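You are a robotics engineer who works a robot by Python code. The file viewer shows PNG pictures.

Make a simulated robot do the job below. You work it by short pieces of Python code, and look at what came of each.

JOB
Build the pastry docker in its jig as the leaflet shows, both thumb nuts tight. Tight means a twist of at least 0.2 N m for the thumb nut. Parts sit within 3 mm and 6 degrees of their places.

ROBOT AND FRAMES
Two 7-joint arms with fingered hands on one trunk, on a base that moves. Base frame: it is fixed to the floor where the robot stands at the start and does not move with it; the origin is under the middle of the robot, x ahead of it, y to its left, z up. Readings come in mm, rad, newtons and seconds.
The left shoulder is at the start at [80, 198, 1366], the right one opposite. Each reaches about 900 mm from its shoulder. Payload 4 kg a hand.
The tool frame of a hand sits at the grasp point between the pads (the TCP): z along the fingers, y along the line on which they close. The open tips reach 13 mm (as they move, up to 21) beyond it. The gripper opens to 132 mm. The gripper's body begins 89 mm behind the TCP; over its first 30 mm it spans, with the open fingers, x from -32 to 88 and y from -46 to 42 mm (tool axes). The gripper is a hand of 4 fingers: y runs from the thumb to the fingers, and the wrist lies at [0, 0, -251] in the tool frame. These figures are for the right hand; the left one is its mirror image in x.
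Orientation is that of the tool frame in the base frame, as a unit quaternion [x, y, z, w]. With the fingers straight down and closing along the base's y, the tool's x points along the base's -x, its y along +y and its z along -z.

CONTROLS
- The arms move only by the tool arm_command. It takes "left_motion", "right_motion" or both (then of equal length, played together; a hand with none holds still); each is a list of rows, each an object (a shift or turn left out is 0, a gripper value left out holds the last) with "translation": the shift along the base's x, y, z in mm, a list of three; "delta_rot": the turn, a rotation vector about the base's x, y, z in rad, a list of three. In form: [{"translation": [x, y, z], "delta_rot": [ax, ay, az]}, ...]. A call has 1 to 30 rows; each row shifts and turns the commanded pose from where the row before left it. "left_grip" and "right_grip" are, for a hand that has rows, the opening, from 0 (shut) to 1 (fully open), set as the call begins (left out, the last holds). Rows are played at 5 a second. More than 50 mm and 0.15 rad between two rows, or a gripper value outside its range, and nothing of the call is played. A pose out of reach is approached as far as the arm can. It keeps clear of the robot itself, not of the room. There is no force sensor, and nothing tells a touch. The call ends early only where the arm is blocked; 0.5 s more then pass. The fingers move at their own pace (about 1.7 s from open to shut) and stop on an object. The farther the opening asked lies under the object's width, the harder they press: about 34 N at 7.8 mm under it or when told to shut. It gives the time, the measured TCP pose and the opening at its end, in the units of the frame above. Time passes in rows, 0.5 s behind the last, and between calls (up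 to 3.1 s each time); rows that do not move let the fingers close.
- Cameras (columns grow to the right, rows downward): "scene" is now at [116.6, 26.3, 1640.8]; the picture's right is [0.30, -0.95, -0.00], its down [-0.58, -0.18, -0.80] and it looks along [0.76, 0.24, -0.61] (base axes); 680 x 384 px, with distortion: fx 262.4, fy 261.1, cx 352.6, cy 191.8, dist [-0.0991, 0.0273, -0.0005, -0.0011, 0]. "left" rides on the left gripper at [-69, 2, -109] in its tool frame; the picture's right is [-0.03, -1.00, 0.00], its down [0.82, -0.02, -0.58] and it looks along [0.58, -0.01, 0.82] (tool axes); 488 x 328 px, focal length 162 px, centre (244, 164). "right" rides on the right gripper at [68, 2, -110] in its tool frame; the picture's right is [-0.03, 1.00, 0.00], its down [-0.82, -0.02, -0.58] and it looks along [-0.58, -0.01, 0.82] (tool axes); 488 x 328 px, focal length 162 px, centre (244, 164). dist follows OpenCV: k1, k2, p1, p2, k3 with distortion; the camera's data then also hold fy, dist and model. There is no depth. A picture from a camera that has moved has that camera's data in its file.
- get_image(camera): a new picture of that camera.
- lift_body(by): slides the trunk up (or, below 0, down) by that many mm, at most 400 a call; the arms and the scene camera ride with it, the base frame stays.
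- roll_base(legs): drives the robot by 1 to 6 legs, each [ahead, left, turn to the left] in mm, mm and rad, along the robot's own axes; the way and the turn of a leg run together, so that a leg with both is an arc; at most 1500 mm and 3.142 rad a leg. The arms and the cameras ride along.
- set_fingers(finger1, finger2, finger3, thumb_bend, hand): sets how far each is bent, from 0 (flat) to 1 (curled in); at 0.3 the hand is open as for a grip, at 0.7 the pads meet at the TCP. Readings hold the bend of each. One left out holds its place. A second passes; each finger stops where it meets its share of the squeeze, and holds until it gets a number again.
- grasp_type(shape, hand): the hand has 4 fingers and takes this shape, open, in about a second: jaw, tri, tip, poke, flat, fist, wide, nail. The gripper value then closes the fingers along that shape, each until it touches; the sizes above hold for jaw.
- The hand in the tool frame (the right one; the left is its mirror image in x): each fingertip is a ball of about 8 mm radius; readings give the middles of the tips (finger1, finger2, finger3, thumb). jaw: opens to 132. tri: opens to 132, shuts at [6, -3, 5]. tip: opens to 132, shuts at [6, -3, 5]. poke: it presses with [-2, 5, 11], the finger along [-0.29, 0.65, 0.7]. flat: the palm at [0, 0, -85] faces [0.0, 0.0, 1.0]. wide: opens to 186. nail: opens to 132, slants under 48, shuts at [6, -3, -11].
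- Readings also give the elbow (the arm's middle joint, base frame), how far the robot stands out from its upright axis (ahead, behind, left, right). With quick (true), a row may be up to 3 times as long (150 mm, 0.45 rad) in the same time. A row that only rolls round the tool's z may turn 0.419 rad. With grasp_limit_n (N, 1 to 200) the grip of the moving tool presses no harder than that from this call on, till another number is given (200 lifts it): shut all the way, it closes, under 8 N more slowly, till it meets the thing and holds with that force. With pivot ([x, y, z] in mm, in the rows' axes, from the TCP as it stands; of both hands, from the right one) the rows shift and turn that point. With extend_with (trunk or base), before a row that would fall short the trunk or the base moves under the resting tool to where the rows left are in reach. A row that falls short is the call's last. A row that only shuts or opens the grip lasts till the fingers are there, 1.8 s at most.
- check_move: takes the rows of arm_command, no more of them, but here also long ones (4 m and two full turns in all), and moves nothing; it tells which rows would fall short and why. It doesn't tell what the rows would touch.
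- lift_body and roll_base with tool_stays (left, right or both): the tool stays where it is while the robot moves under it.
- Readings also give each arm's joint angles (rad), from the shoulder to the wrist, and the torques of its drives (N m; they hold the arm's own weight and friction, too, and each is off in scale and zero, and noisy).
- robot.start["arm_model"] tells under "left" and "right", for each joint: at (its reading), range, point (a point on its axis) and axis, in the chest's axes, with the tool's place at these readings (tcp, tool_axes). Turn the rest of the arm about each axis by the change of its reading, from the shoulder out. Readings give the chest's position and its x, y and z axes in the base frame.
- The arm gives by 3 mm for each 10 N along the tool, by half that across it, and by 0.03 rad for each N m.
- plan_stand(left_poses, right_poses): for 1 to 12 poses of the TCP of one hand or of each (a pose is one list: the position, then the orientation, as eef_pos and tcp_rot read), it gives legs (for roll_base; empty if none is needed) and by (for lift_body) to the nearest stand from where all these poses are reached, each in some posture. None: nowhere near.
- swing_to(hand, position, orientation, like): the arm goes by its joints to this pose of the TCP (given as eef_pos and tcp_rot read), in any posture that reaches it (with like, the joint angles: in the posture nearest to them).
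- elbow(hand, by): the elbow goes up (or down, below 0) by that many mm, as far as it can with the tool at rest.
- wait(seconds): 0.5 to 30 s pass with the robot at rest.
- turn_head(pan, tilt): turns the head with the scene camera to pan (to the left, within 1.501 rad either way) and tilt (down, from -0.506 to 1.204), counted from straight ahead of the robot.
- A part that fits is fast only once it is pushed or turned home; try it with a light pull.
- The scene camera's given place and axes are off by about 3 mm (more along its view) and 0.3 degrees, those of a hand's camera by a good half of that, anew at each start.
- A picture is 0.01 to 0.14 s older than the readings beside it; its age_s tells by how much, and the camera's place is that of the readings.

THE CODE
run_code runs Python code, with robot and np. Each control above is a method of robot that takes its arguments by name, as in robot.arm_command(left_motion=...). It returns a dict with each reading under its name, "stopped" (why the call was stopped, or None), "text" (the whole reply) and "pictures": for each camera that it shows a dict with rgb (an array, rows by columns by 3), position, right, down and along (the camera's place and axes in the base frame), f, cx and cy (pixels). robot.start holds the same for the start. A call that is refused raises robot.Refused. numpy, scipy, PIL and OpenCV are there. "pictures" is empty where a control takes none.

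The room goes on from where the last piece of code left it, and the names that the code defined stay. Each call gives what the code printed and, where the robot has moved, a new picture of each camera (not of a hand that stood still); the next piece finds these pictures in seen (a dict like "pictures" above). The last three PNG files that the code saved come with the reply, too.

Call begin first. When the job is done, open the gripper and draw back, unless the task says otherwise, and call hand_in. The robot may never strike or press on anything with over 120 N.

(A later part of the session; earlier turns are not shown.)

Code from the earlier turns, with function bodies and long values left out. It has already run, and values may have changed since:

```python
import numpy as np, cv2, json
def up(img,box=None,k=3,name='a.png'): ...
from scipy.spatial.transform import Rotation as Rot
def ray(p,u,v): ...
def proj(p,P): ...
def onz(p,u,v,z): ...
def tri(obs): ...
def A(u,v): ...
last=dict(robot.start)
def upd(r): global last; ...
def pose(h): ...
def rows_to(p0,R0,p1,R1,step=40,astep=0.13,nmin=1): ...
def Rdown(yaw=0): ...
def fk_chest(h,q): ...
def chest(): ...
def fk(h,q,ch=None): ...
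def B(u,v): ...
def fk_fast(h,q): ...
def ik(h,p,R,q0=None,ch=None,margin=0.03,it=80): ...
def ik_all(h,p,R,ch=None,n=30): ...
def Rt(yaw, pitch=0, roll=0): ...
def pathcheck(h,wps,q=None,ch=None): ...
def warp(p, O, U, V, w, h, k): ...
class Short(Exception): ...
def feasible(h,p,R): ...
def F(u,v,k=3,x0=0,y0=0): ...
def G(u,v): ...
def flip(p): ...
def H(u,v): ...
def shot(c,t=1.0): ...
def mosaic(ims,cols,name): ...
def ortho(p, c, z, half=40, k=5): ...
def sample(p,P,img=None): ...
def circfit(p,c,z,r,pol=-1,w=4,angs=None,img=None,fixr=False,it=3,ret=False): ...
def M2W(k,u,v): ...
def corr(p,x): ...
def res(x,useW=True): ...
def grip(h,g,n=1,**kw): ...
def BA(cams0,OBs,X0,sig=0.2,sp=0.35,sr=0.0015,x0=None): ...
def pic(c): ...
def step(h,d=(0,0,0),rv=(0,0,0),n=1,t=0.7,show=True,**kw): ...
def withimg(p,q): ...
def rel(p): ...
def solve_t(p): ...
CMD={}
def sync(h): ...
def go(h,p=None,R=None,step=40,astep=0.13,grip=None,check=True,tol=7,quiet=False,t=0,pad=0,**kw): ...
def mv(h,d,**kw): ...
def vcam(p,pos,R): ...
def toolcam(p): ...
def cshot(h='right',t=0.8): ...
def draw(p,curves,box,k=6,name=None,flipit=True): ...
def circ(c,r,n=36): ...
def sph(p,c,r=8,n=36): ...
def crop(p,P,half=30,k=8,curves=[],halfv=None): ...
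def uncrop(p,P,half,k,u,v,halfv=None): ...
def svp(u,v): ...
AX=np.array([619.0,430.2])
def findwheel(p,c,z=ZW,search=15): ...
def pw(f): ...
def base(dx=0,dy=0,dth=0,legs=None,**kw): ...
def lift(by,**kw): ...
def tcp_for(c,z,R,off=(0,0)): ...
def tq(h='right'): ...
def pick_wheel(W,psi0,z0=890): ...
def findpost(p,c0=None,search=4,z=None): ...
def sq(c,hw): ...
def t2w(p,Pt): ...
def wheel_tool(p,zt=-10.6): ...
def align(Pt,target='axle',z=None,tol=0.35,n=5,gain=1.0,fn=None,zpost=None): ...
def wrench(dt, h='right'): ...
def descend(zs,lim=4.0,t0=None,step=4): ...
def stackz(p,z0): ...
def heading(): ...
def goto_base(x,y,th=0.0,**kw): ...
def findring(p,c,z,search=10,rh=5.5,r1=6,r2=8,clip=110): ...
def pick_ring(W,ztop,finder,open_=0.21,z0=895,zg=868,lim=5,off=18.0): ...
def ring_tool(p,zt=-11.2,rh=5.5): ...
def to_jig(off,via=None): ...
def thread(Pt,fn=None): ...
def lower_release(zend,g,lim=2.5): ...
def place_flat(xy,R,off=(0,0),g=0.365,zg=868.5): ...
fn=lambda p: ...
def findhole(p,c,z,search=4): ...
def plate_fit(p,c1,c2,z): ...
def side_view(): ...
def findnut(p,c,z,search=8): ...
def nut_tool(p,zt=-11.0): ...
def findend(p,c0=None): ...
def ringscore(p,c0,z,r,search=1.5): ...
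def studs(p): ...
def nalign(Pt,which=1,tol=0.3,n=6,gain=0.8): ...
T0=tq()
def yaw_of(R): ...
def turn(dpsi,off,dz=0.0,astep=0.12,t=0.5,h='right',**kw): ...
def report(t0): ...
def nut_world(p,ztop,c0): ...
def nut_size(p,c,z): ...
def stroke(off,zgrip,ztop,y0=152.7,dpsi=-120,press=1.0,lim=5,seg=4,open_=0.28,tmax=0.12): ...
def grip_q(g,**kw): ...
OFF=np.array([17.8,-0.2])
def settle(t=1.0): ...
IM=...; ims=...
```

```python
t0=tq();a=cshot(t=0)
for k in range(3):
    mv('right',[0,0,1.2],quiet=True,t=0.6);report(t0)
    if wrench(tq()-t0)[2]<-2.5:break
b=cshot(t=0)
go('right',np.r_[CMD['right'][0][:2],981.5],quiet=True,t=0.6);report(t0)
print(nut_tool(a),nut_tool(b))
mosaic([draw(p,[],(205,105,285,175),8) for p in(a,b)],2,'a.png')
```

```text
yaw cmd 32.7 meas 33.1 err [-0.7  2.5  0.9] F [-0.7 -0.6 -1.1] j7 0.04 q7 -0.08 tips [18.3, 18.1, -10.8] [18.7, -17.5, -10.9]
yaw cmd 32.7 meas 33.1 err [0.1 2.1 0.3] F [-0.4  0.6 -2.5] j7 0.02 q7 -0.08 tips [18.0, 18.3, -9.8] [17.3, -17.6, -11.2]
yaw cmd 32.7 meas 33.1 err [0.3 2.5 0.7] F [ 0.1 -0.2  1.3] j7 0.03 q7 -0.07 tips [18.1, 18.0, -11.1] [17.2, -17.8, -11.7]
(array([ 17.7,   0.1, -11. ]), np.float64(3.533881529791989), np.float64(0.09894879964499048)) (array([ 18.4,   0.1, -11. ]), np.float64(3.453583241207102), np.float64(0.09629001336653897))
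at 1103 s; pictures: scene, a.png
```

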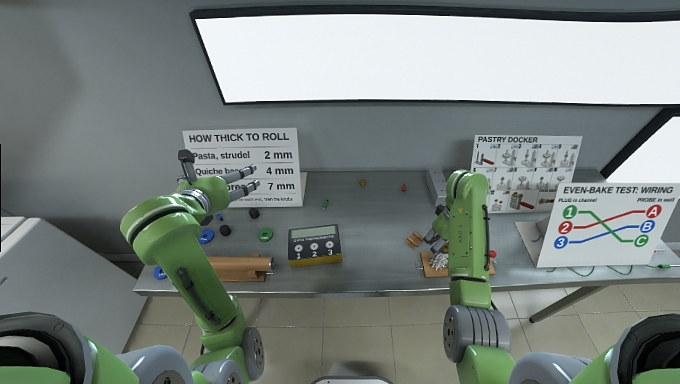

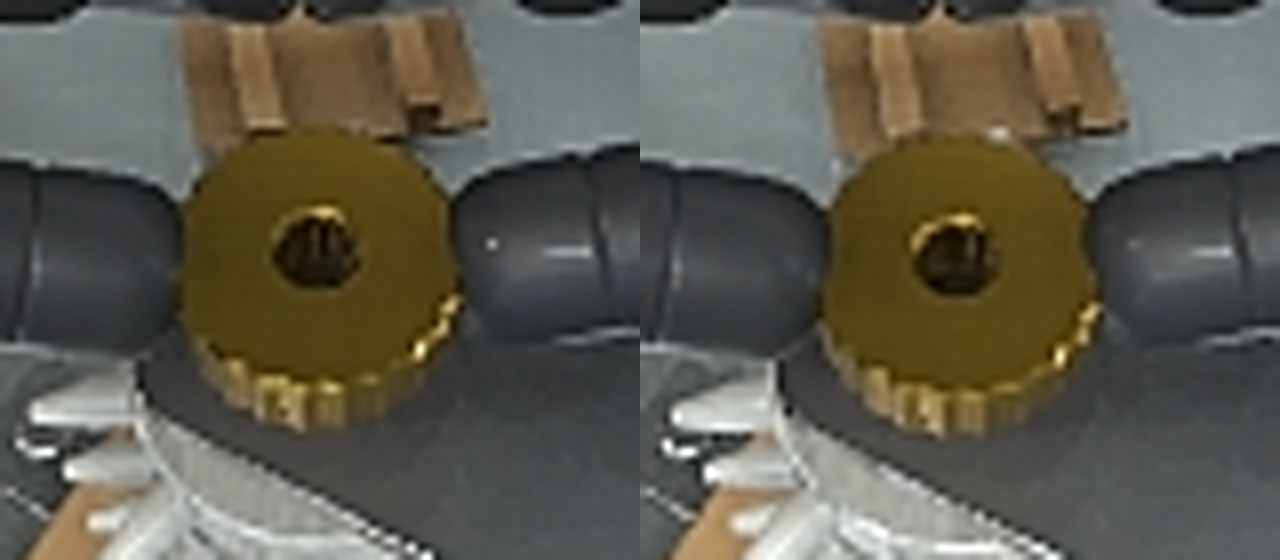

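```python
IM=[]
for k in range(4):
    print('stroke',k)
    hit,ims=stroke(OFF,982.3-0.15*k,993.4-0.3*k,press=0.6,tmax=0.09);IM+=ims
    if hit:break
mosaic(IM,4,'a.png');print(hit)
```

```text
stroke 0
centre err [-0.2 -0.4] nut at [617.4 430.4] hole r 3.46 tcp [600.9 438.9 982.3]
yaw cmd 152.7 meas 152.9 err [0.4 2.3 0.5] F [ 0.4  0.6 -0.3] j7 0.01 q7 -2.04 tips [18.0, 20.2, -10.8] [17.2, -17.3, -10.0]
yaw cmd 122.7 meas 123.0 err [1.2 2.7 1. ] F [ 0.8  0.7 -1.1] j7 0.00 q7 -1.53 tips [18.0, 20.2, -10.8] [17.2, -17.3, -10.0]
yaw cmd 92.7 meas 93.1 err [0.6 1.8 0. ] F [1.4 1.5 0.7] j7 0.04 q7 -1.03 tips [18.0, 20.2, -10.8] [18.6, -16.8, -11.0]
yaw cmd 62.7 meas 63.2 err [ 0.7  1.8 -0.6] F [0.8 0.6 0.8] j7 0.00 q7 -0.55 tips [18.0, 20.2, -10.8] [18.6, -16.8, -11.0]
yaw cmd 32.7 meas 33.1 err [1.4 0.3 0.6] F [-0.8 -1.4  0.6] j7 0.01 q7 -0.07 tips [17.2, 18.5, -10.7] [18.6, -16.8, -11.0]
stroke 1
centre err [-0.3  0.4] nut at [616.6 430.6] hole r 3.49 tcp [601.9 439.  982.9]
yaw cmd 152.7 meas 153.1 err [0.4 2.4 1.2] F [0.1 0.2 0.6] j7 -0.01 q7 -2.04 tips [17.8, 18.5, -10.5] [17.4, -18.4, -10.5]
yaw cmd 122.7 meas 122.9 err [-0.3  1.5  0.8] F [1.3 1.3 1.2] j7 -0.01 q7 -1.53 tips [17.1, 17.4, -10.7] [17.4, -18.4, -10.5]
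yaw cmd 92.7 meas 92.9 err [1.  0.8 1.2] F [ 0.4 -0.   0.9] j7 -0.01 q7 -1.03 tips [17.1, 17.4, -10.7] [17.4, -18.4, -10.5]
yaw cmd 62.7 meas 62.9 err [0.5 0.4 0.7] F [0.6 0.6 1.3] j7 -0.01 q7 -0.55 tips [17.1, 17.4, -10.7] [17.4, -18.4, -10.5]
yaw cmd 32.7 meas 33.0 err [-0.1  1.1  1.1] F [-0.3 -1.2  0.6] j7 0.00 q7 -0.07 tips [17.1, 17.4, -10.7] [17.4, -18.4, -10.5]
stroke 2
centre err [-0.   0.9] nut at [616.5 430.7] hole r 3.36 tcp [602.  437.8 982.4]
yaw cmd 152.7 meas 152.8 err [2.4 1.2 0.9] F [0.7 0.8 0.8] j7 0.04 q7 -2.04 tips [18.6, 18.8, -9.8] [18.0, -18.1, -10.9]
yaw cmd 122.7 meas 123.2 err [1.1 1.3 0.7] F [1.3 0.8 1.1] j7 -0.01 q7 -1.54 tips [18.6, 18.8, -9.8] [18.0, -18.1, -10.9]
yaw cmd 92.7 meas 92.9 err [ 1.8  2.2 -0.6] F [ 0.5 -0.2  2.2] j7 0.03 q7 -1.02 tips [18.6, 18.8, -9.8] [18.0, -18.1, -10.9]
yaw cmd 62.7 meas 63.1 err [ 1.5  0.6 -0.1] F [0.7 0.4 1.8] j7 -0.02 q7 -0.54 tips [18.6, 18.8, -9.8] [18.0, -18.1, -10.9]
yaw cmd 32.7 meas 33.0 err [ 0.2  0.9 -0.1] F [ 0.4 -0.2  2. ] j7 -0.01 q7 -0.07 tips [18.6, 18.8, -9.8] [18.0, -18.1, -10.9]
stroke 3
centre err [0.3 0.5] nut at [618.  431.6] hole r 3.44 tcp [600.1 438.5 980.7]
yaw cmd 152.7 meas 153.2 err [ 0.2  1.5 -0.1] F [0.4 2.  0.5] j7 0.03 q7 -2.05 tips [18.9, 17.5, -10.8] [18.3, -17.9, -11.6]
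yaw cmd 122.7 meas 123.2 err [0.3 1.  0.1] F [1.5 1.9 1. ] j7 0.01 q7 -1.54 tips [18.9, 17.5, -10.8] [18.3, -17.9, -11.6]
yaw cmd 92.7 meas 93.1 err [ 1.4  0.4 -0.7] F [1.4 2.3 1. ] j7 -0.01 q7 -1.02 tips [18.9, 17.5, -10.8] [18.3, -17.9, -11.6]
yaw cmd 62.7 meas 63.3 err [ 0.9  0.4 -0.1] F [-0. -1.  2.] j7 0.01 q7 -0.54 tips [18.9, 17.5, -10.8] [18.3, -17.9, -11.6]
yaw cmd 32.7 meas 33.4 err [1.8 1.7 0.4] F [-0.1 -0.8  0.4] j7 -0.01 q7 -0.07 tips [17.8, 18.0, -11.1] [18.3, -17.9, -11.6]
False
at 1179 s; pictures: scene, a.png
```

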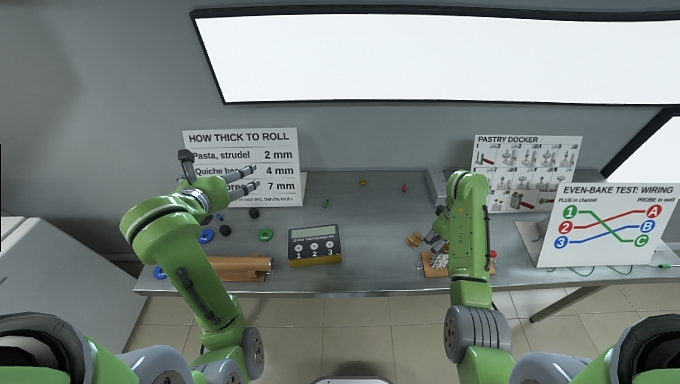

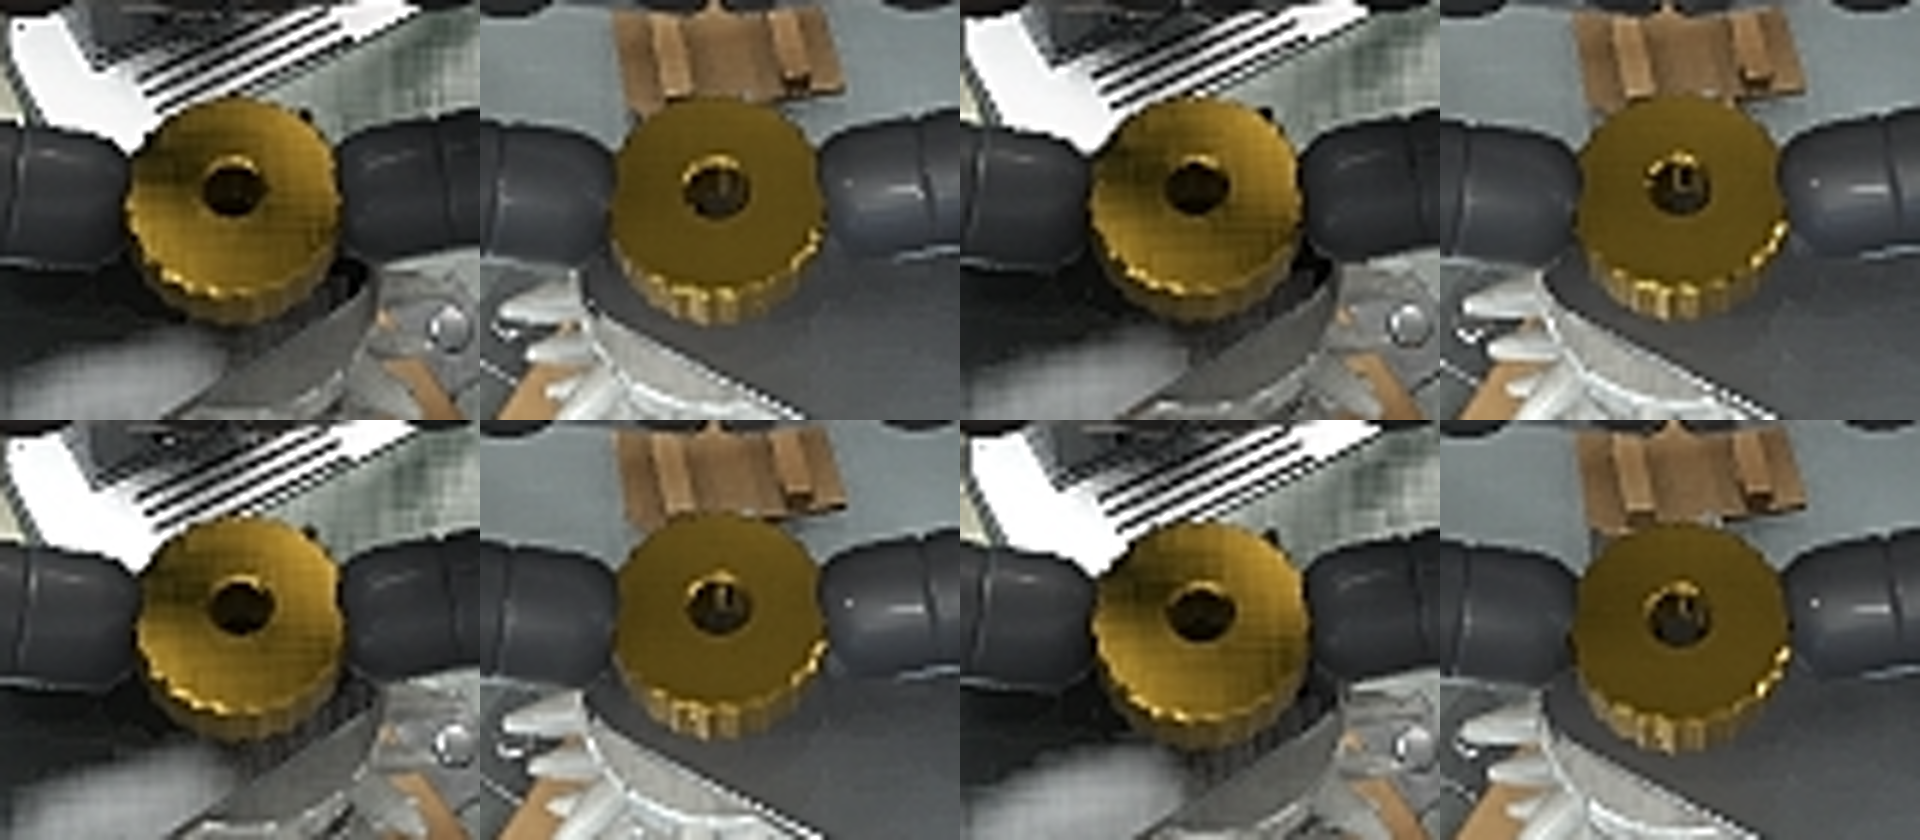

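```python
IM=[]
for k in range(3):
    print('stroke',k)
    hit,ims=stroke(OFF,981.8,992.3,press=0.3,tmax=0.09);IM+=ims
    if hit:break
mosaic(IM,2,'a.png');print(hit)
```

```text
stroke 0
centre err [0.  0.2] nut at [616.7 428.6] hole r 3.52 tcp [600.9 438.3 981.6]
yaw cmd 152.7 meas 153.3 err [1.4 2.4 0. ] F [1.2 1.1 1.4] j7 0.02 q7 -2.05 tips [17.8, 18.0, -11.5] [18.1, -16.5, -9.5]
yaw cmd 122.7 meas 123.4 err [1.  1.6 0. ] F [1.4 1.7 1. ] j7 0.00 q7 -1.55 tips [17.8, 18.0, -11.5] [18.1, -16.5, -9.5]
yaw cmd 92.7 meas 93.2 err [1.4 0.8 1.5] F [1.1 1.1 0.9] j7 -0.01 q7 -1.03 tips [17.8, 18.4, -9.6] [18.1, -16.5, -9.5]
yaw cmd 62.7 meas 63.2 err [ 1.9  2.5 -0.4] F [ 0.1 -0.6 -0. ] j7 0.01 q7 -0.54 tips [17.8, 18.4, -9.6] [18.1, -16.5, -9.5]
yaw cmd 32.7 meas 33.2 err [ 2.3  0.8 -0.6] F [ 0.3 -1.   2.2] j7 0.00 q7 -0.07 tips [17.8, 18.4, -9.6] [18.1, -16.5, -9.5]
stroke 1
centre err [-0.5 -0.9] nut at [617.6 429.2] hole r 3.56 tcp [601.3 437.7 981. ]
yaw cmd 152.7 meas 153.2 err [ 0.6  1.4 -0.6] F [-0.   0.7 -0.5] j7 -0.01 q7 -2.05 tips [18.2, 20.1, -10.1] [17.3, -17.2, -10.8]
yaw cmd 122.7 meas 123.1 err [1.4 1.5 0.3] F [1.2 0.6 0.5] j7 -0.01 q7 -1.54 tips [18.3, 20.0, -11.5] [17.5, -17.2, -9.9]
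yaw cmd 92.7 meas 93.2 err [1.4 1.2 0.8] F [ 0.3 -0.1 -0.6] j7 -0.02 q7 -1.03 tips [18.0, 19.4, -11.3] [17.8, -16.4, -11.0]
yaw cmd 62.7 meas 63.2 err [ 1.9  0.6 -0.5] F [ 0.4 -0.9  1.3] j7 0.00 q7 -0.54 tips [18.5, 18.7, -10.0] [17.8, -16.4, -11.0]
yaw cmd 32.7 meas 33.6 err [2.8 2.1 0.6] F [-0.7 -1.8  0.4] j7 0.04 q7 -0.07 tips [17.8, 18.6, -10.0] [17.8, -16.4, -11.0]
stroke 2
centre err [ 0.2 -0.7] nut at [617.6 429.9] hole r 3.46 tcp [601.3 439.9 982.3]
yaw cmd 152.7 meas 153.2 err [2.3 3.  0.3] F [ 0.9  1.9 -0.1] j7 0.04 q7 -2.05 tips [17.5, 18.7, -10.5] [17.7, -18.1, -10.7]
yaw cmd 122.7 meas 123.3 err [1.5 2.3 0.5] F [ 0.5 -0.4  1.4] j7 -0.01 q7 -1.53 tips [17.5, 18.7, -10.5] [17.4, -16.5, -11.0]
yaw cmd 92.7 meas 93.3 err [2.  0.4 0.7] F [1.  0.4 0.9] j7 0.00 q7 -1.03 tips [17.5, 18.7, -10.5] [17.4, -16.5, -11.0]
yaw cmd 62.7 meas 63.3 err [ 2.2  1.6 -0.6] F [-0.1 -1.   0.6] j7 -0.02 q7 -0.55 tips [17.5, 18.7, -10.5] [17.4, -16.5, -11.0]
yaw cmd 32.7 meas 33.4 err [2.9 0.1 0.5] F [ 0.2 -0.5  1.2] j7 0.00 q7 -0.07 tips [17.5, 18.7, -10.5] [17.4, -16.5, -11.0]
False
at 1238 s; pictures: scene, a.png
```

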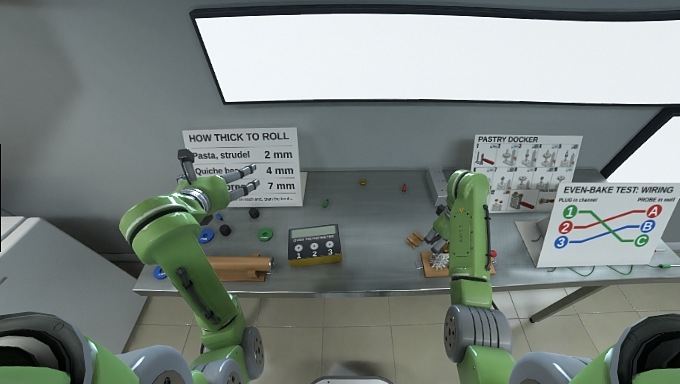

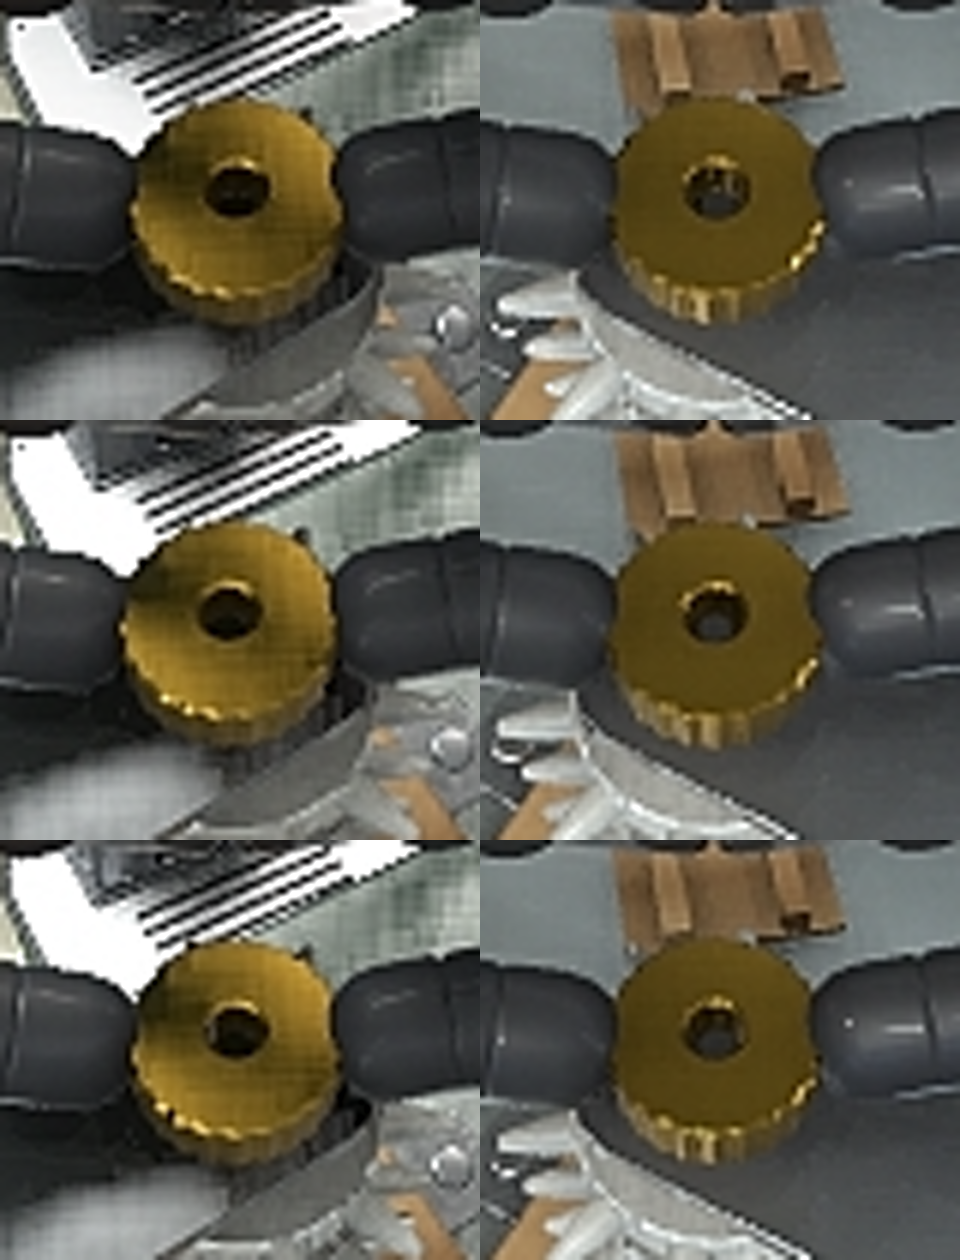

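```python
print(pose('right'))
print(CMD)
print({k:(v if not isinstance(v,(dict,np.ndarray)) else '...') for k,v in last.items() if k not in ('text','pictures')})
```

```text
(array([632.9, 438.7, 982. ]), Rotation.from_matrix(array([[-0.8, -0.5, -0. ],
                            [-0.5,  0.8, -0. ],
                            [ 0. ,  0. , -1. ]])))
{'right': [array([630. , 438.6, 981.5]), Rotation.from_matrix(array([[-0.8, -0.5,  0. ],
                            [-0.5,  0.8,  0. ],
                            [-0. ,  0. , -1. ]]))], 'left': [array([ 619.5, 1000. , 1258.8]), Rotation.from_matrix(array([[-0.5, -0.2,  0.8],
                            [-0.1,  1. ,  0.2],
                            [-0.9,  0. , -0.5]]))]}
{'stopped': None, 't': 1238.5, 'left_eef_pos': [619.2, 1001.2, 1257.6], 'left_tcp_rot': [-0.09, 0.862, 0.052, 0.496], 'left_grip_width': 132.1, 'left_shape': 'jaw', 'left_bend': [0.3, 0.3, 0.3, 0.3], 'left_fingertips': [[-18.2, 74.3, 5.4], [17.8, 74.1, 5.4], [18.0, -73.7, 5.3], [-17.6, -74.2, 5.2]], 'left_joint angles': [0.274, 0.133, 0.175, 2.583, 0.949, -2.34, 2.417], 'left_joint torques': [2.41, 11.15, 7.47, 3.32, -0.05, 0.39, 0.15], 'left_elbow': [297.8, 924.5, 1099.1], 'right_eef_pos': [632.9, 438.7, 982.0], 'right_tcp_rot': [-0.287, 0.958, 0.0, -0.003], 'right_grip_width': 10.0, 'right_shape': 'nail', 'right_bend': [0.69, 0.76, 0.76, 0.54], 'right_fingertips': [[17.5, 18.7, -10.5], [-17.4, 5.7, -11.7], [-18.5, -5.5, -12.8], [17.4, -16.5, -11.0]], 'right_joint angles': [0.159, -0.152, 1.063, 0.977, 2.213, 2.423, -0.073], 'right_joint torques': [-0.09, 12.33, 10.0, 6.11, -0.06, 0.13, 0.0], 'right_elbow': [334.1, 480.1, 1172.9], 'trunk travel left (down, up)': [-822.0, 18.0], 'robot x, y, heading': [118.9, 692.2, 0.026], 'stands out': [567.0, 275.0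, 382.0, 340.0], 'chest position': [123.3, 692.6, 1413.4], 'chest axes': [[0.9997, 0.0236, -0.0019], [-0.0236, 0.9997, 0.0], [0.0019, 0.0001, 1.0]], 'head pan, tilt': [0.002, 0.848], 'arm_model': '...', "left joints allow a turn about the tool's z of": [5.585, -0.873], 'left hand out of reach, approached as far as the arm can': 'row 3 (row 3: joint 3, 6 at its end (1 is at the shoulder); short by 18.0 mm and 0.0 rad)', 'right hand out of reach, approached as far as the arm can': 'row 4 (row 4: joint 5 at its end (1 is at the shoulder); short by 3.0 mm and 0.052 rad)', "right joints allow a turn about the tool's z of": [3.316, -3.142], 'taken': ''}
at 1238 s; pictures: none, as the robot has not moved
```

```python
grip_q(0.28);settle(0.5)
p0=cshot()
go('right',np.r_[CMD['right'][0][:2],1000],step=10,quiet=True)
p1=cshot()
go('right',np.r_[CMD['right'][0][:2],1025],step=15,quiet=True)
print(pose('right')[0],last['robot x, y, heading'])
mosaic([draw(p,[],(195,100,295,190),6) for p in (p0,p1)],2,'a.png')
```

```text
[ 632.8  441.  1022.5] [118.9, 692.2, 0.026]
at 1244 s; pictures: scene, right, a.png
```

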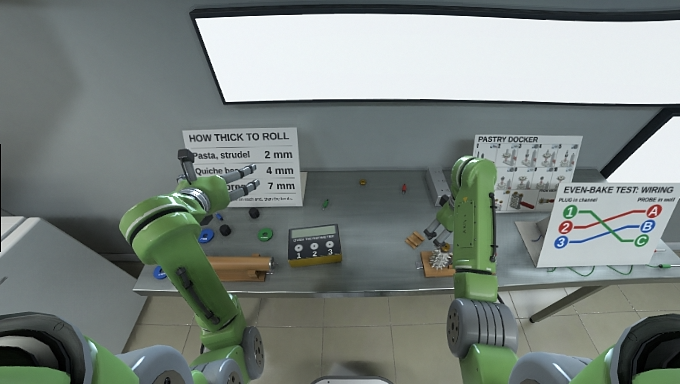

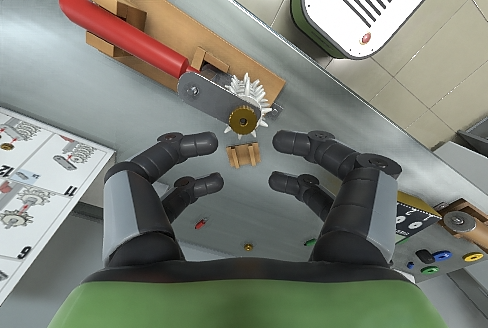

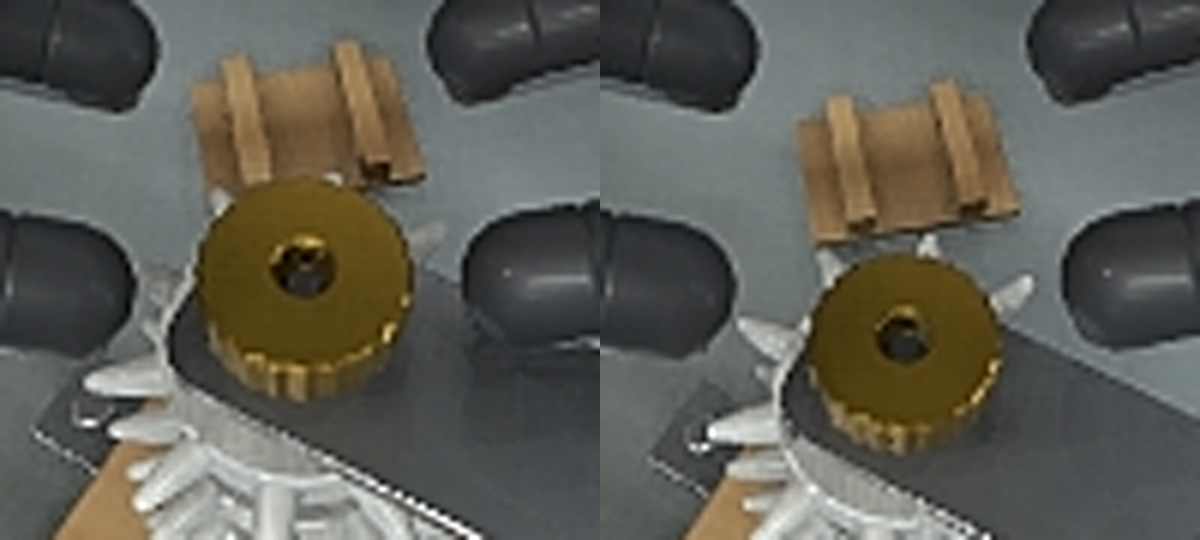

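```python
go('right',[630,438,1045],quiet=True)
goto_base(60,605)
b=side_view()
im=warp(b['meas'],[620,465,1005],[0.047,-1,0],[0,0,-1],120,50,10)
from PIL import Image
Image.fromarray(im).save('a.png')
print(pose('right')[0],last['chest position'])
```

```text
base [61.9, 606.0, 0.029] chest [67.2, 605.9, 1413.7] R [ 576.8  354.3 1044. ] L [ 561.7  916.  1257.4] [571.0, 275.0, 383.0, 341.0]
[ 601.1  403.8 1059.3] [65.7, 605.4, 1414.4]
at 1252 s; pictures: scene, right, left, a.png
```

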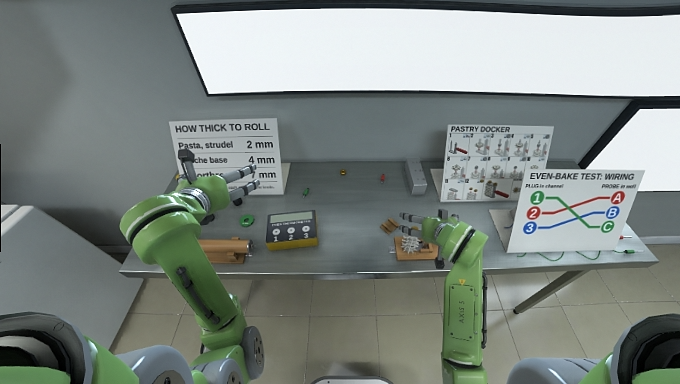

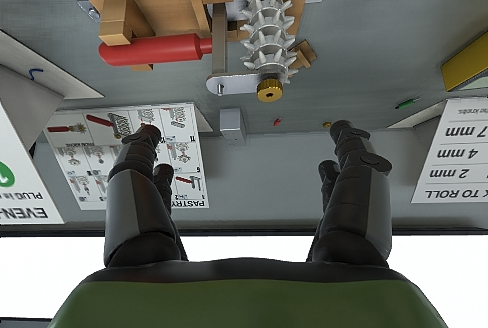

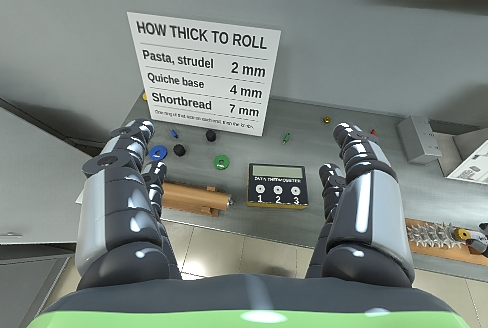

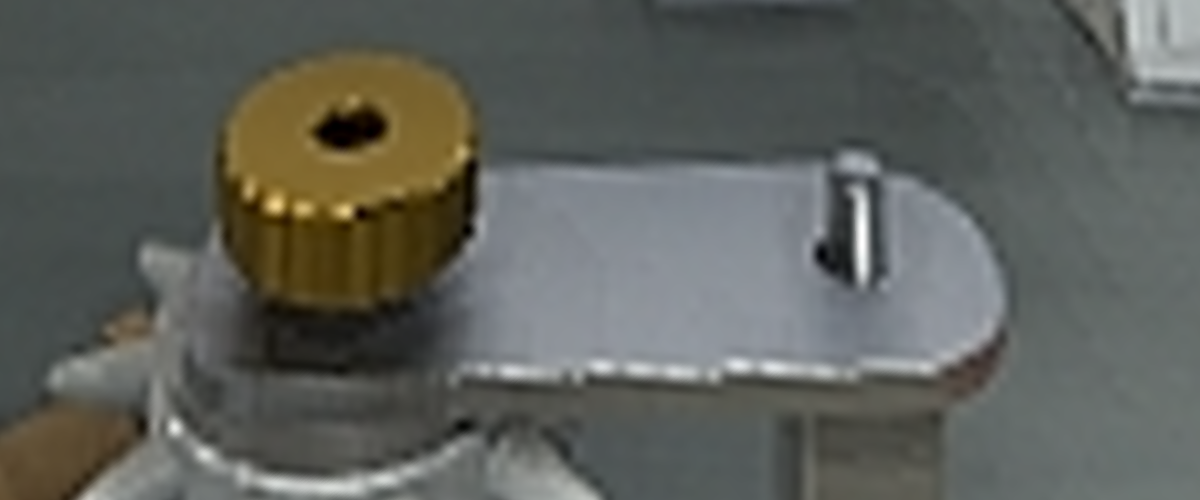

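```python
print(b['meas']['position'])
for P,pt in (([665,415,1040],58),([670,415,1030],62),([686,420,1022],70),([650,415,1040],55)):
    print(P,pt,feasible('right',np.array(P,float),Rt(0,pt)))
```

```text
[ 471.7  405.2 1087.5]
[665, 415, 1040] 58 (np.float64(0.005301903185923423), array([ 0. , -0.3,  0.4,  1.8,  2.8,  1.1,  1.3]))
[670, 415, 1030] 62 (np.float64(0.02578543848639242), array([ 0. , -0.2,  0.1,  2. ,  2.9,  1. ,  1.3]))
[686, 420, 1022] 70 (np.float64(3.3946168529665792), array([-0. , -0. , -0.2,  2. ,  2.9,  0.7,  1.5]))
[650, 415, 1040] 55 (np.float64(0.010466526973479872), array([ 0. , -0.3,  0.4,  1.9,  2.8,  1.2,  1.3]))
at 1252 s; pictures: none, as the robot has not moved
```

```python
go('right',[665,415,1042],Rt(0,58),quiet=True)
b1=cshot()
go('right',[676,418,1026],Rt(0,64),quiet=True)
b2=cshot()
print(b2['meas']['position'])
ims=[warp(q['meas'],[617.4,465,1005],[0.047,-1,0],[0,0,-1],110,40,11) for q in (b1,b2)]
Image.fromarray(np.vstack(ims)).save('a.png')
```

```text
[ 543.1  418.9 1011.9]
at 1256 s; pictures: scene, right, a.png
```

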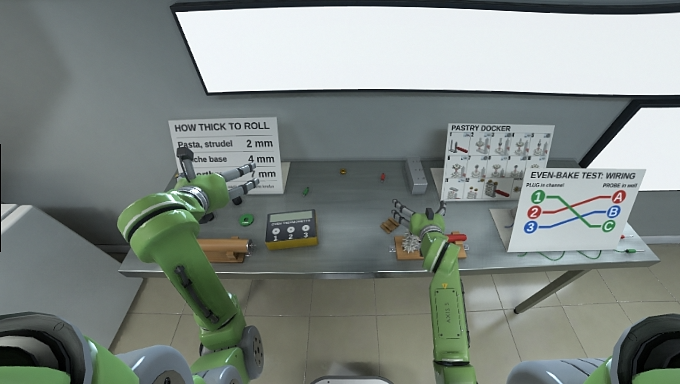

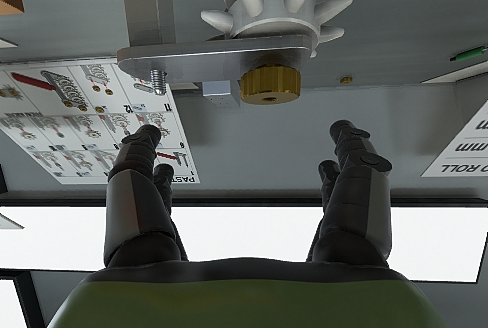

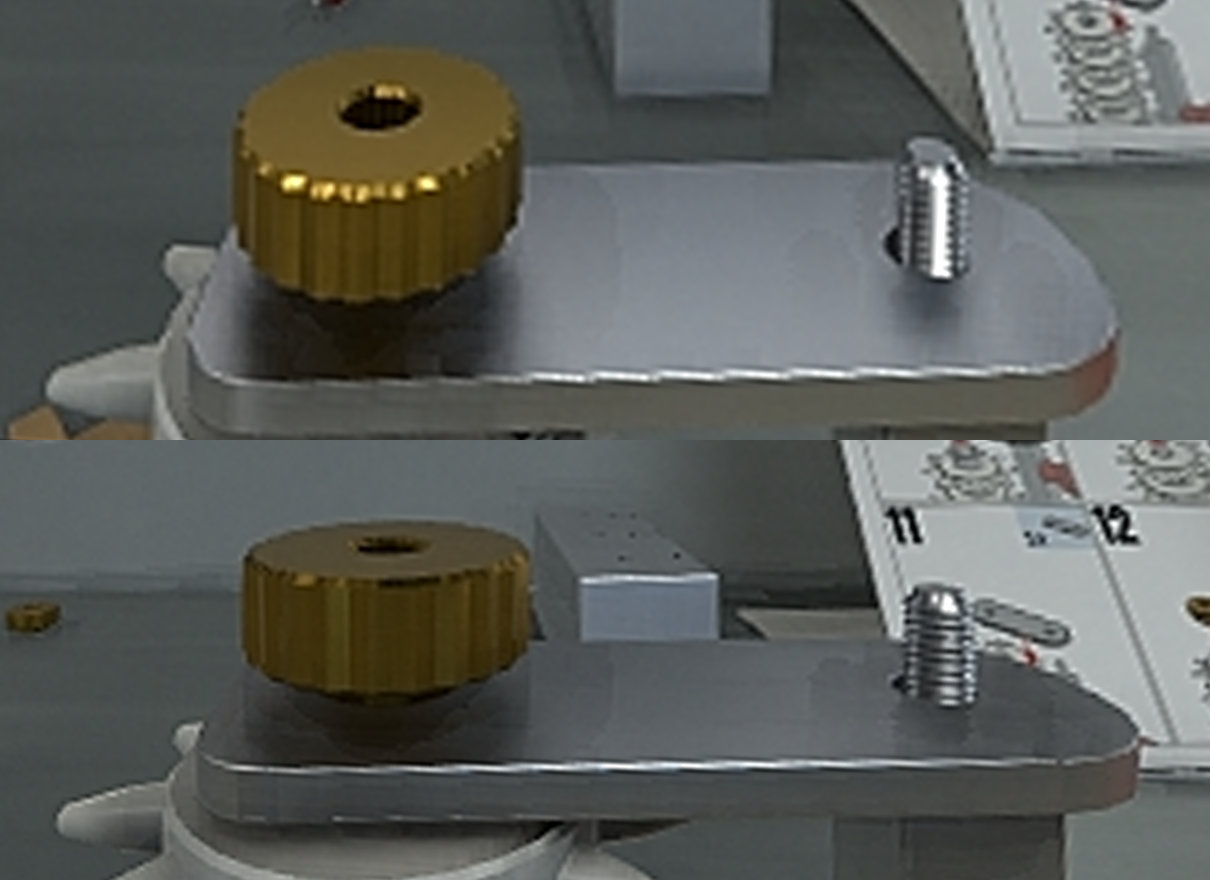

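```python
ims=[warp(q['meas'],[618.3,450,1000],[0.047,-1,0],[0,0,-1],40,26,24) for q in (b2,)]
im=ims[0].astype(float)
im=np.clip((im/110.)**0.7*255,0,255).astype(np.uint8)
Image.fromarray(im).save('a.png')
for P,pt in (([680,424,1020],66),([684,424,1018],68),([684,424,1016],68),([686,424,1016],70)):
    print(P,pt,feasible('right',np.array(P,float),Rt(0,pt)))
print(last['right_joint angles'],last['right_elbow'])
```

```text
[680, 424, 1020] 66 (np.float64(0.5080848887769015), array([-0. ,  0. , -0.2,  2.1,  2.9,  0.8,  1.4]))
[684, 424, 1018] 68 (np.float64(1.5338297821434208), array([-0. ,  0. , -0.2,  2. ,  2.9,  0.7,  1.5]))
[684, 424, 1016] 68 (np.float64(1.641954708962298), array([-0. ,  0. , -0.2,  2. ,  2.9,  0.7,  1.5]))
[686, 424, 1016] 70 (np.float64(2.3620597152473937), array([-0. , -0. , -0.2,  2. ,  2.9,  0.7,  1.5]))
[0.002, -0.236, 0.234, 1.885, 2.875, 0.888, 1.377] [143.7, 409.7, 1076.5]
at 1256 s; pictures: a.png
```

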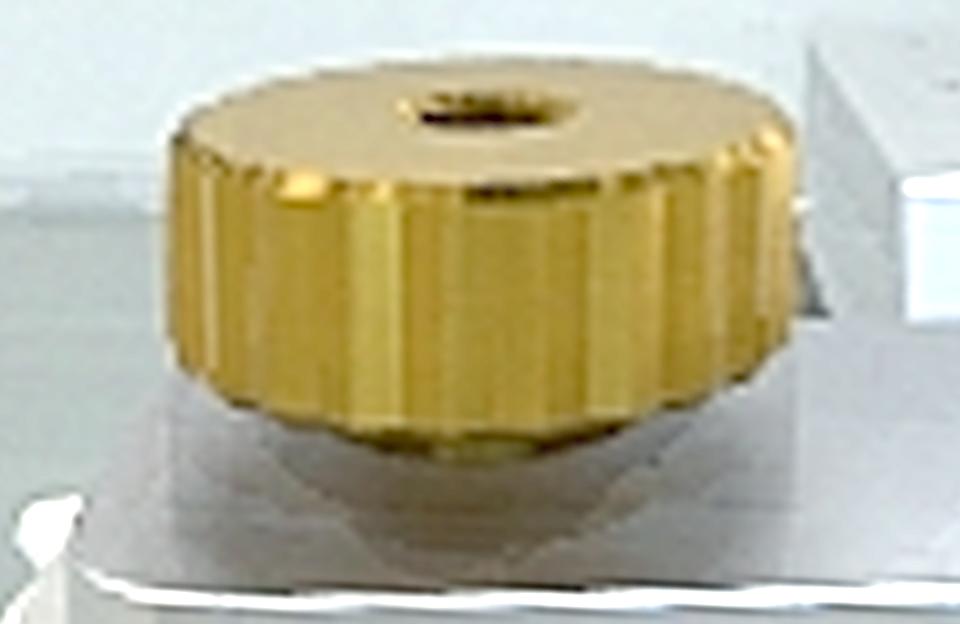

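```python
B_before=b2
def side_back():
    go('right',[665,415,1045],Rt(0,58),quiet=True)
    go('right',[600,405,1060],Rt(0,45),quiet=True)
    go('right',[600,410,1070],Rt(0,20),quiet=True)
    go('right',[600,420,1045],Rt(45,0),quiet=True,grip=0.28)
side_back()
wps=[(tcp_for(AX[:2],1020,Rt(y,0),(18,0)),Rt(y,0)) for y in (45,92.7,152.7)]+[(tcp_for(AX[:2],982,Rt(y,0),(18,0)),Rt(y,0)) for y in (152.7,122.7,92.7,62.7,32.7)]
pathcheck('right',wps)
print(last['right_joint angles'])
print([ (j['range']) for j in robot.start['arm_model']['right']['joints']] if 'joints' in robot.start['arm_model']['right'] else robot.start['arm_model']['right'])
```

```text
[ 631.7  442.9 1020. ] worst 0.0 [-0.04, 0.14, 0.93, 0.87, 2.15, 2.51, -0.14]
[ 618.2  448.2 1020. ] worst 0.0 [-0.06, 0.02, 1.12, 0.76, 2.21, 2.44, -0.9]
[ 603.   438.5 1020. ] worst 0.0 [-0.04, -0.11, 1.34, 0.61, 2.28, 2.33, -1.89]
[603.  438.5 982. ] worst 0.0 [-0.04, -0.1, 1.23, 0.65, 2.35, 2.22, -1.82]
[609.3 445.3 982. ] worst 0.0 [-0.05, -0.05, 1.13, 0.71, 2.33, 2.26, -1.31]
[618.2 448.2 982. ] worst 0.0 [-0.06, 0.02, 1.03, 0.77, 2.3, 2.3, -0.8]
[627.3 446.2 982. ] worst 0.0 [-0.05, 0.09, 0.92, 0.82, 2.28, 2.33, -0.31]
[634.1 439.9 982. ] worst 0.0 [-0.04, 0.15, 0.83, 0.88, 2.26, 2.36, 0.18]
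[0.007, -0.077, 1.199, 0.878, 2.037, 2.653, -0.3]
{'at': [-0.07261, -0.53669, 1.31545, 1.28317, 1.84603, 2.86077, 0.34802], 'range': [[-1.8675, 1.8675], [-1.15192, 2.16421], [-0.45379, 1.65806], [0.03491, 2.56563], [-2.86234, 2.86234], [-2.86234, 2.86234], [-3.00197, 3.00197]], 'point': [[76.7, -197.8, 100.3], [76.9, -197.8, 0.3], [-8.4, -204.0, -144.2], [135.0, -193.6, -238.2], [237.8, -186.1, -223.7], [420.1, -172.9, -125.4], [420.3, -172.8, -195.4]], 'axis': [[0.0023, 0.0002, -1.0], [0.0725, -0.9974, 0.0], [0.0725, -0.9974, 0.0], [0.0725, -0.9974, 0.0], [0.8785, 0.0638, 0.4735], [0.8159, 0.2953, -0.4971], [0.0037, 0.0002, -1.0]], 'slides': [False, False, False, False, False, False, False], 'tcp': [421.0, -172.8, -376.8], 'tool_axes': [[-1.0, 0.0, -0.0037], [0.0, 1.0, 0.0002], [0.0037, 0.0002, -1.0]]}
at 1261 s; pictures: scene, right
```

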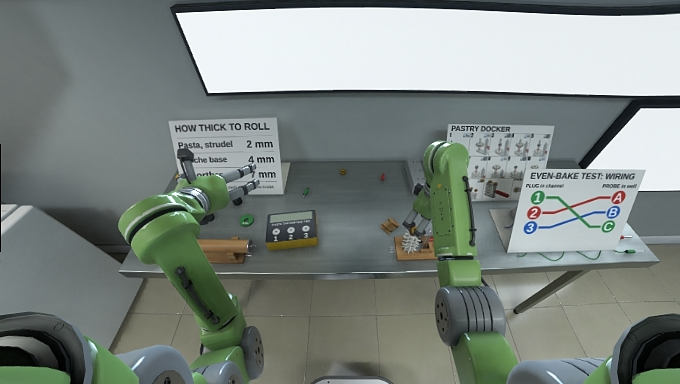

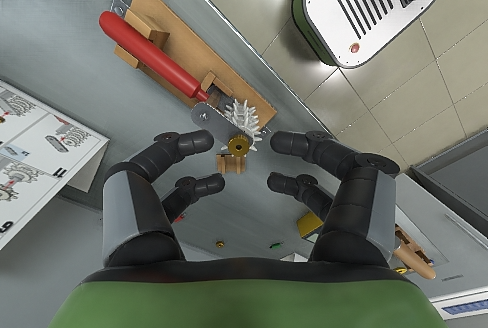

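```python
V=[]
for y in (32.7,92.7,152.7):
    go('right',tcp_for(AX[:2],1015,Rt(y,0),(18,0)),Rt(y,0),quiet=True)
    go('right',tcp_for(AX[:2],1002,Rt(y,0),(18,0)),Rt(y,0),quiet=True)
    V.append(cshot())
for z in (992,993,994,995,996,997):
    fs=[findnut(p,AX[:2],z,search=6) for p in V]
    print(z,[np.round(f['c'],1).tolist() for f in fs],[round(f['rh'],2) for f in fs],np.round(np.std([f['c'] for f in fs],0),2))
mosaic([draw(p,[],(205,105,285,175),5) for p in V],3,'a.png')
```

```text
992 [[619.4, 431.3], [620.1, 432.2], [620.4, 431.4]] [np.float64(3.36), np.float64(3.53), np.float64(3.23)] [0.4 0.4]
993 [[619.1, 431.1], [620.1, 431.8], [620.8, 431.2]] [np.float64(3.33), np.float64(3.51), np.float64(3.2)] [0.7 0.3]
994 [[618.7, 430.8], [620.1, 431.3], [621.2, 431.0]] [np.float64(3.31), np.float64(3.47), np.float64(3.18)] [1.  0.2]
995 [[618.3, 430.6], [620.1, 430.9], [621.5, 430.8]] [np.float64(3.28), np.float64(3.44), np.float64(3.15)] [1.3 0.1]
996 [[617.9, 430.3], [620.2, 430.4], [621.9, 430.6]] [np.float64(3.25), np.float64(3.42), np.float64(3.13)] [1.6 0.1]
997 [[617.6, 430.1], [620.2, 430.0], [622.3, 430.4]] [np.float64(3.22), np.float64(3.39), np.float64(3.09)] [1.9 0.2]
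at 1271 s; pictures: scene, right, a.png
```

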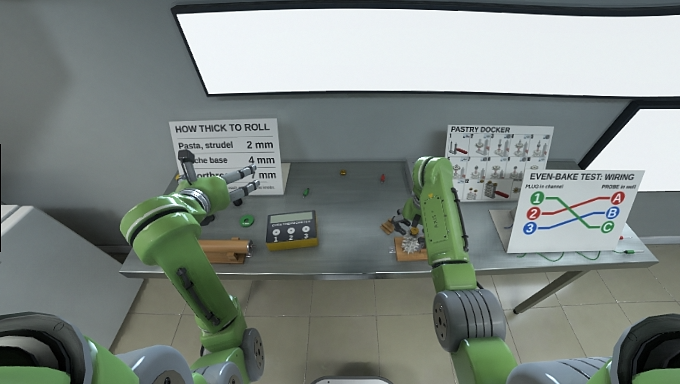

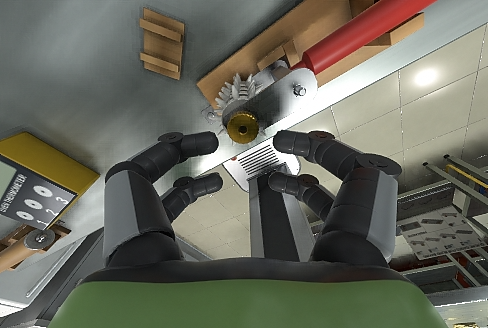

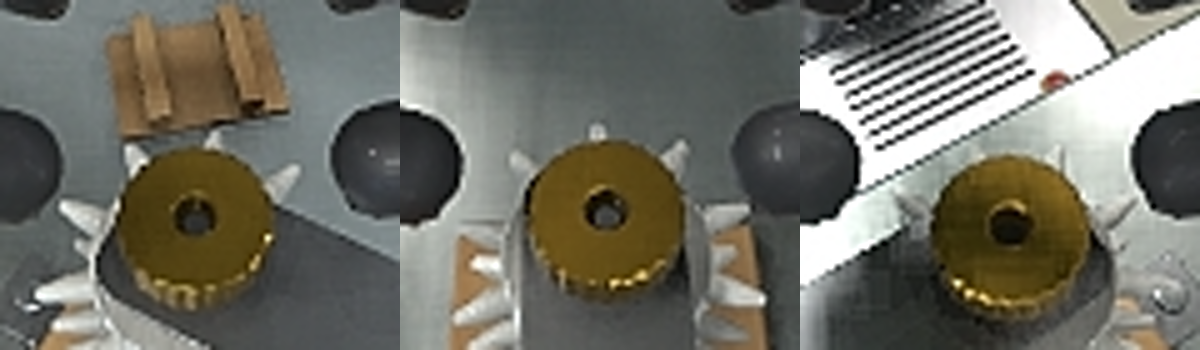

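```python
go('right',tcp_for([620.3,431.3],1002,Rt(152.7,0),OFF),Rt(152.7,0),quiet=True)
go('right',np.r_[CMD['right'][0][:2],988],step=7,quiet=True)
allims=[]
for i in range(3):
    hit,ims=stroke(OFF,982.3,992.3,press=0.3,tmax=0.09,lim=8)
    allims+=ims
    if hit: print('HIT');break
mosaic(allims,2,'a.png')
```

```text
centre err [-0.2 -0.3] nut at [617.4 430.1] hole r 3.36 tcp [602.  438.7 982.2]
yaw cmd 152.7 meas 152.3 err [-1.5 -0.3 -0.2] F [ 0.6  1.4 -0.4] j7 -0.02 q7 -1.83 tips [17.6, 19.2, -11.0] [19.2, -17.2, -9.2]
yaw cmd 122.7 meas 122.6 err [-2.5 -0.3 -0.6] F [ 0.4 -0.2 -0.8] j7 0.00 q7 -1.33 tips [18.1, 17.4, -9.5] [19.2, -17.2, -9.2]
yaw cmd 92.7 meas 92.5 err [-1.9 -2.3  0.4] F [ 0.5 -0.2 -0.7] j7 -0.01 q7 -0.82 tips [18.2, 17.8, -10.6] [19.2, -17.2, -9.2]
yaw cmd 62.7 meas 62.7 err [-4.1 -1.4 -0.6] F [ 0.4 -0.7  0.5] j7 0.01 q7 -0.33 tips [18.2, 17.8, -10.6] [19.2, -17.2, -9.2]
yaw cmd 32.7 meas 32.5 err [-2.4 -1.3 -0.5] F [-0.2 -2.2 -0. ] j7 0.00 q7 0.16 tips [18.2, 17.8, -10.6] [19.5, -17.4, -11.0]
centre err [ 0.4 -0.2] nut at [617.7 430.1] hole r 3.33 tcp [600.5 438.1 980.3]
yaw cmd 152.7 meas 152.5 err [-2.1 -1.4 -1.4] F [ 0.8  1.1 -0.7] j7 0.03 q7 -1.84 tips [17.7, 18.2, -10.8] [18.2, -16.8, -11.2]
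yaw cmd 122.7 meas 122.8 err [-1.8 -1.1  0. ] F [1.5 1.7 0.6] j7 0.01 q7 -1.33 tips [17.7, 18.2, -10.8] [18.2, -16.8, -11.2]
yaw cmd 92.7 meas 92.4 err [-2.7 -0.3 -1.4] F [ 0.7  0.2 -0.6] j7 -0.02 q7 -0.82 tips [17.7, 18.2, -10.8] [18.2, -16.8, -11.2]
yaw cmd 62.7 meas 62.7 err [-1.3 -2.3 -0.3] F [ 0.6  0.1 -1.1] j7 0.00 q7 -0.33 tips [18.4, 17.7, -10.3] [18.2, -16.8, -11.2]
yaw cmd 32.7 meas 32.6 err [-2.  -1.4 -0.9] F [ 0.1 -1.6 -0.5] j7 0.02 q7 0.16 tips [18.4, 17.7, -10.3] [18.2, -16.8, -11.2]
centre err [0.1 0.4] nut at [618.4 429.8] hole r 3.39 tcp [601.6 438.3 982.5]
yaw cmd 152.7 meas 152.8 err [-1.2 -1.2  0.6] F [ 0.5  1.4 -0.1] j7 0.02 q7 -1.84 tips [18.2, 18.0, -10.6] [18.5, -17.7, -10.1]
yaw cmd 122.7 meas 122.6 err [-2.  -1.8 -1.6] F [0.4 1.5 0.4] j7 -0.01 q7 -1.33 tips [18.2, 18.0, -10.6] [19.3, -18.2, -11.5]
yaw cmd 92.7 meas 92.8 err [-1.1 -1.5  0.6] F [0.4 0.  0.5] j7 -0.01 q7 -0.83 tips [17.1, 18.9, -9.8] [19.3, -18.2, -11.5]
yaw cmd 62.7 meas 62.7 err [-0.5 -0.8 -0.8] F [ 0.7 -0.3  1.5] j7 0.02 q7 -0.33 tips [17.1, 18.9, -9.8] [19.6, -17.0, -11.0]
yaw cmd 32.7 meas 32.7 err [-0.6 -1.8 -2.1] F [ 0.6 -0.2 -0.4] j7 -0.01 q7 0.16 tips [18.3, 18.3, -10.1] [19.6, -17.0, -11.0]
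at 1324 s; pictures: scene, right, a.png
```

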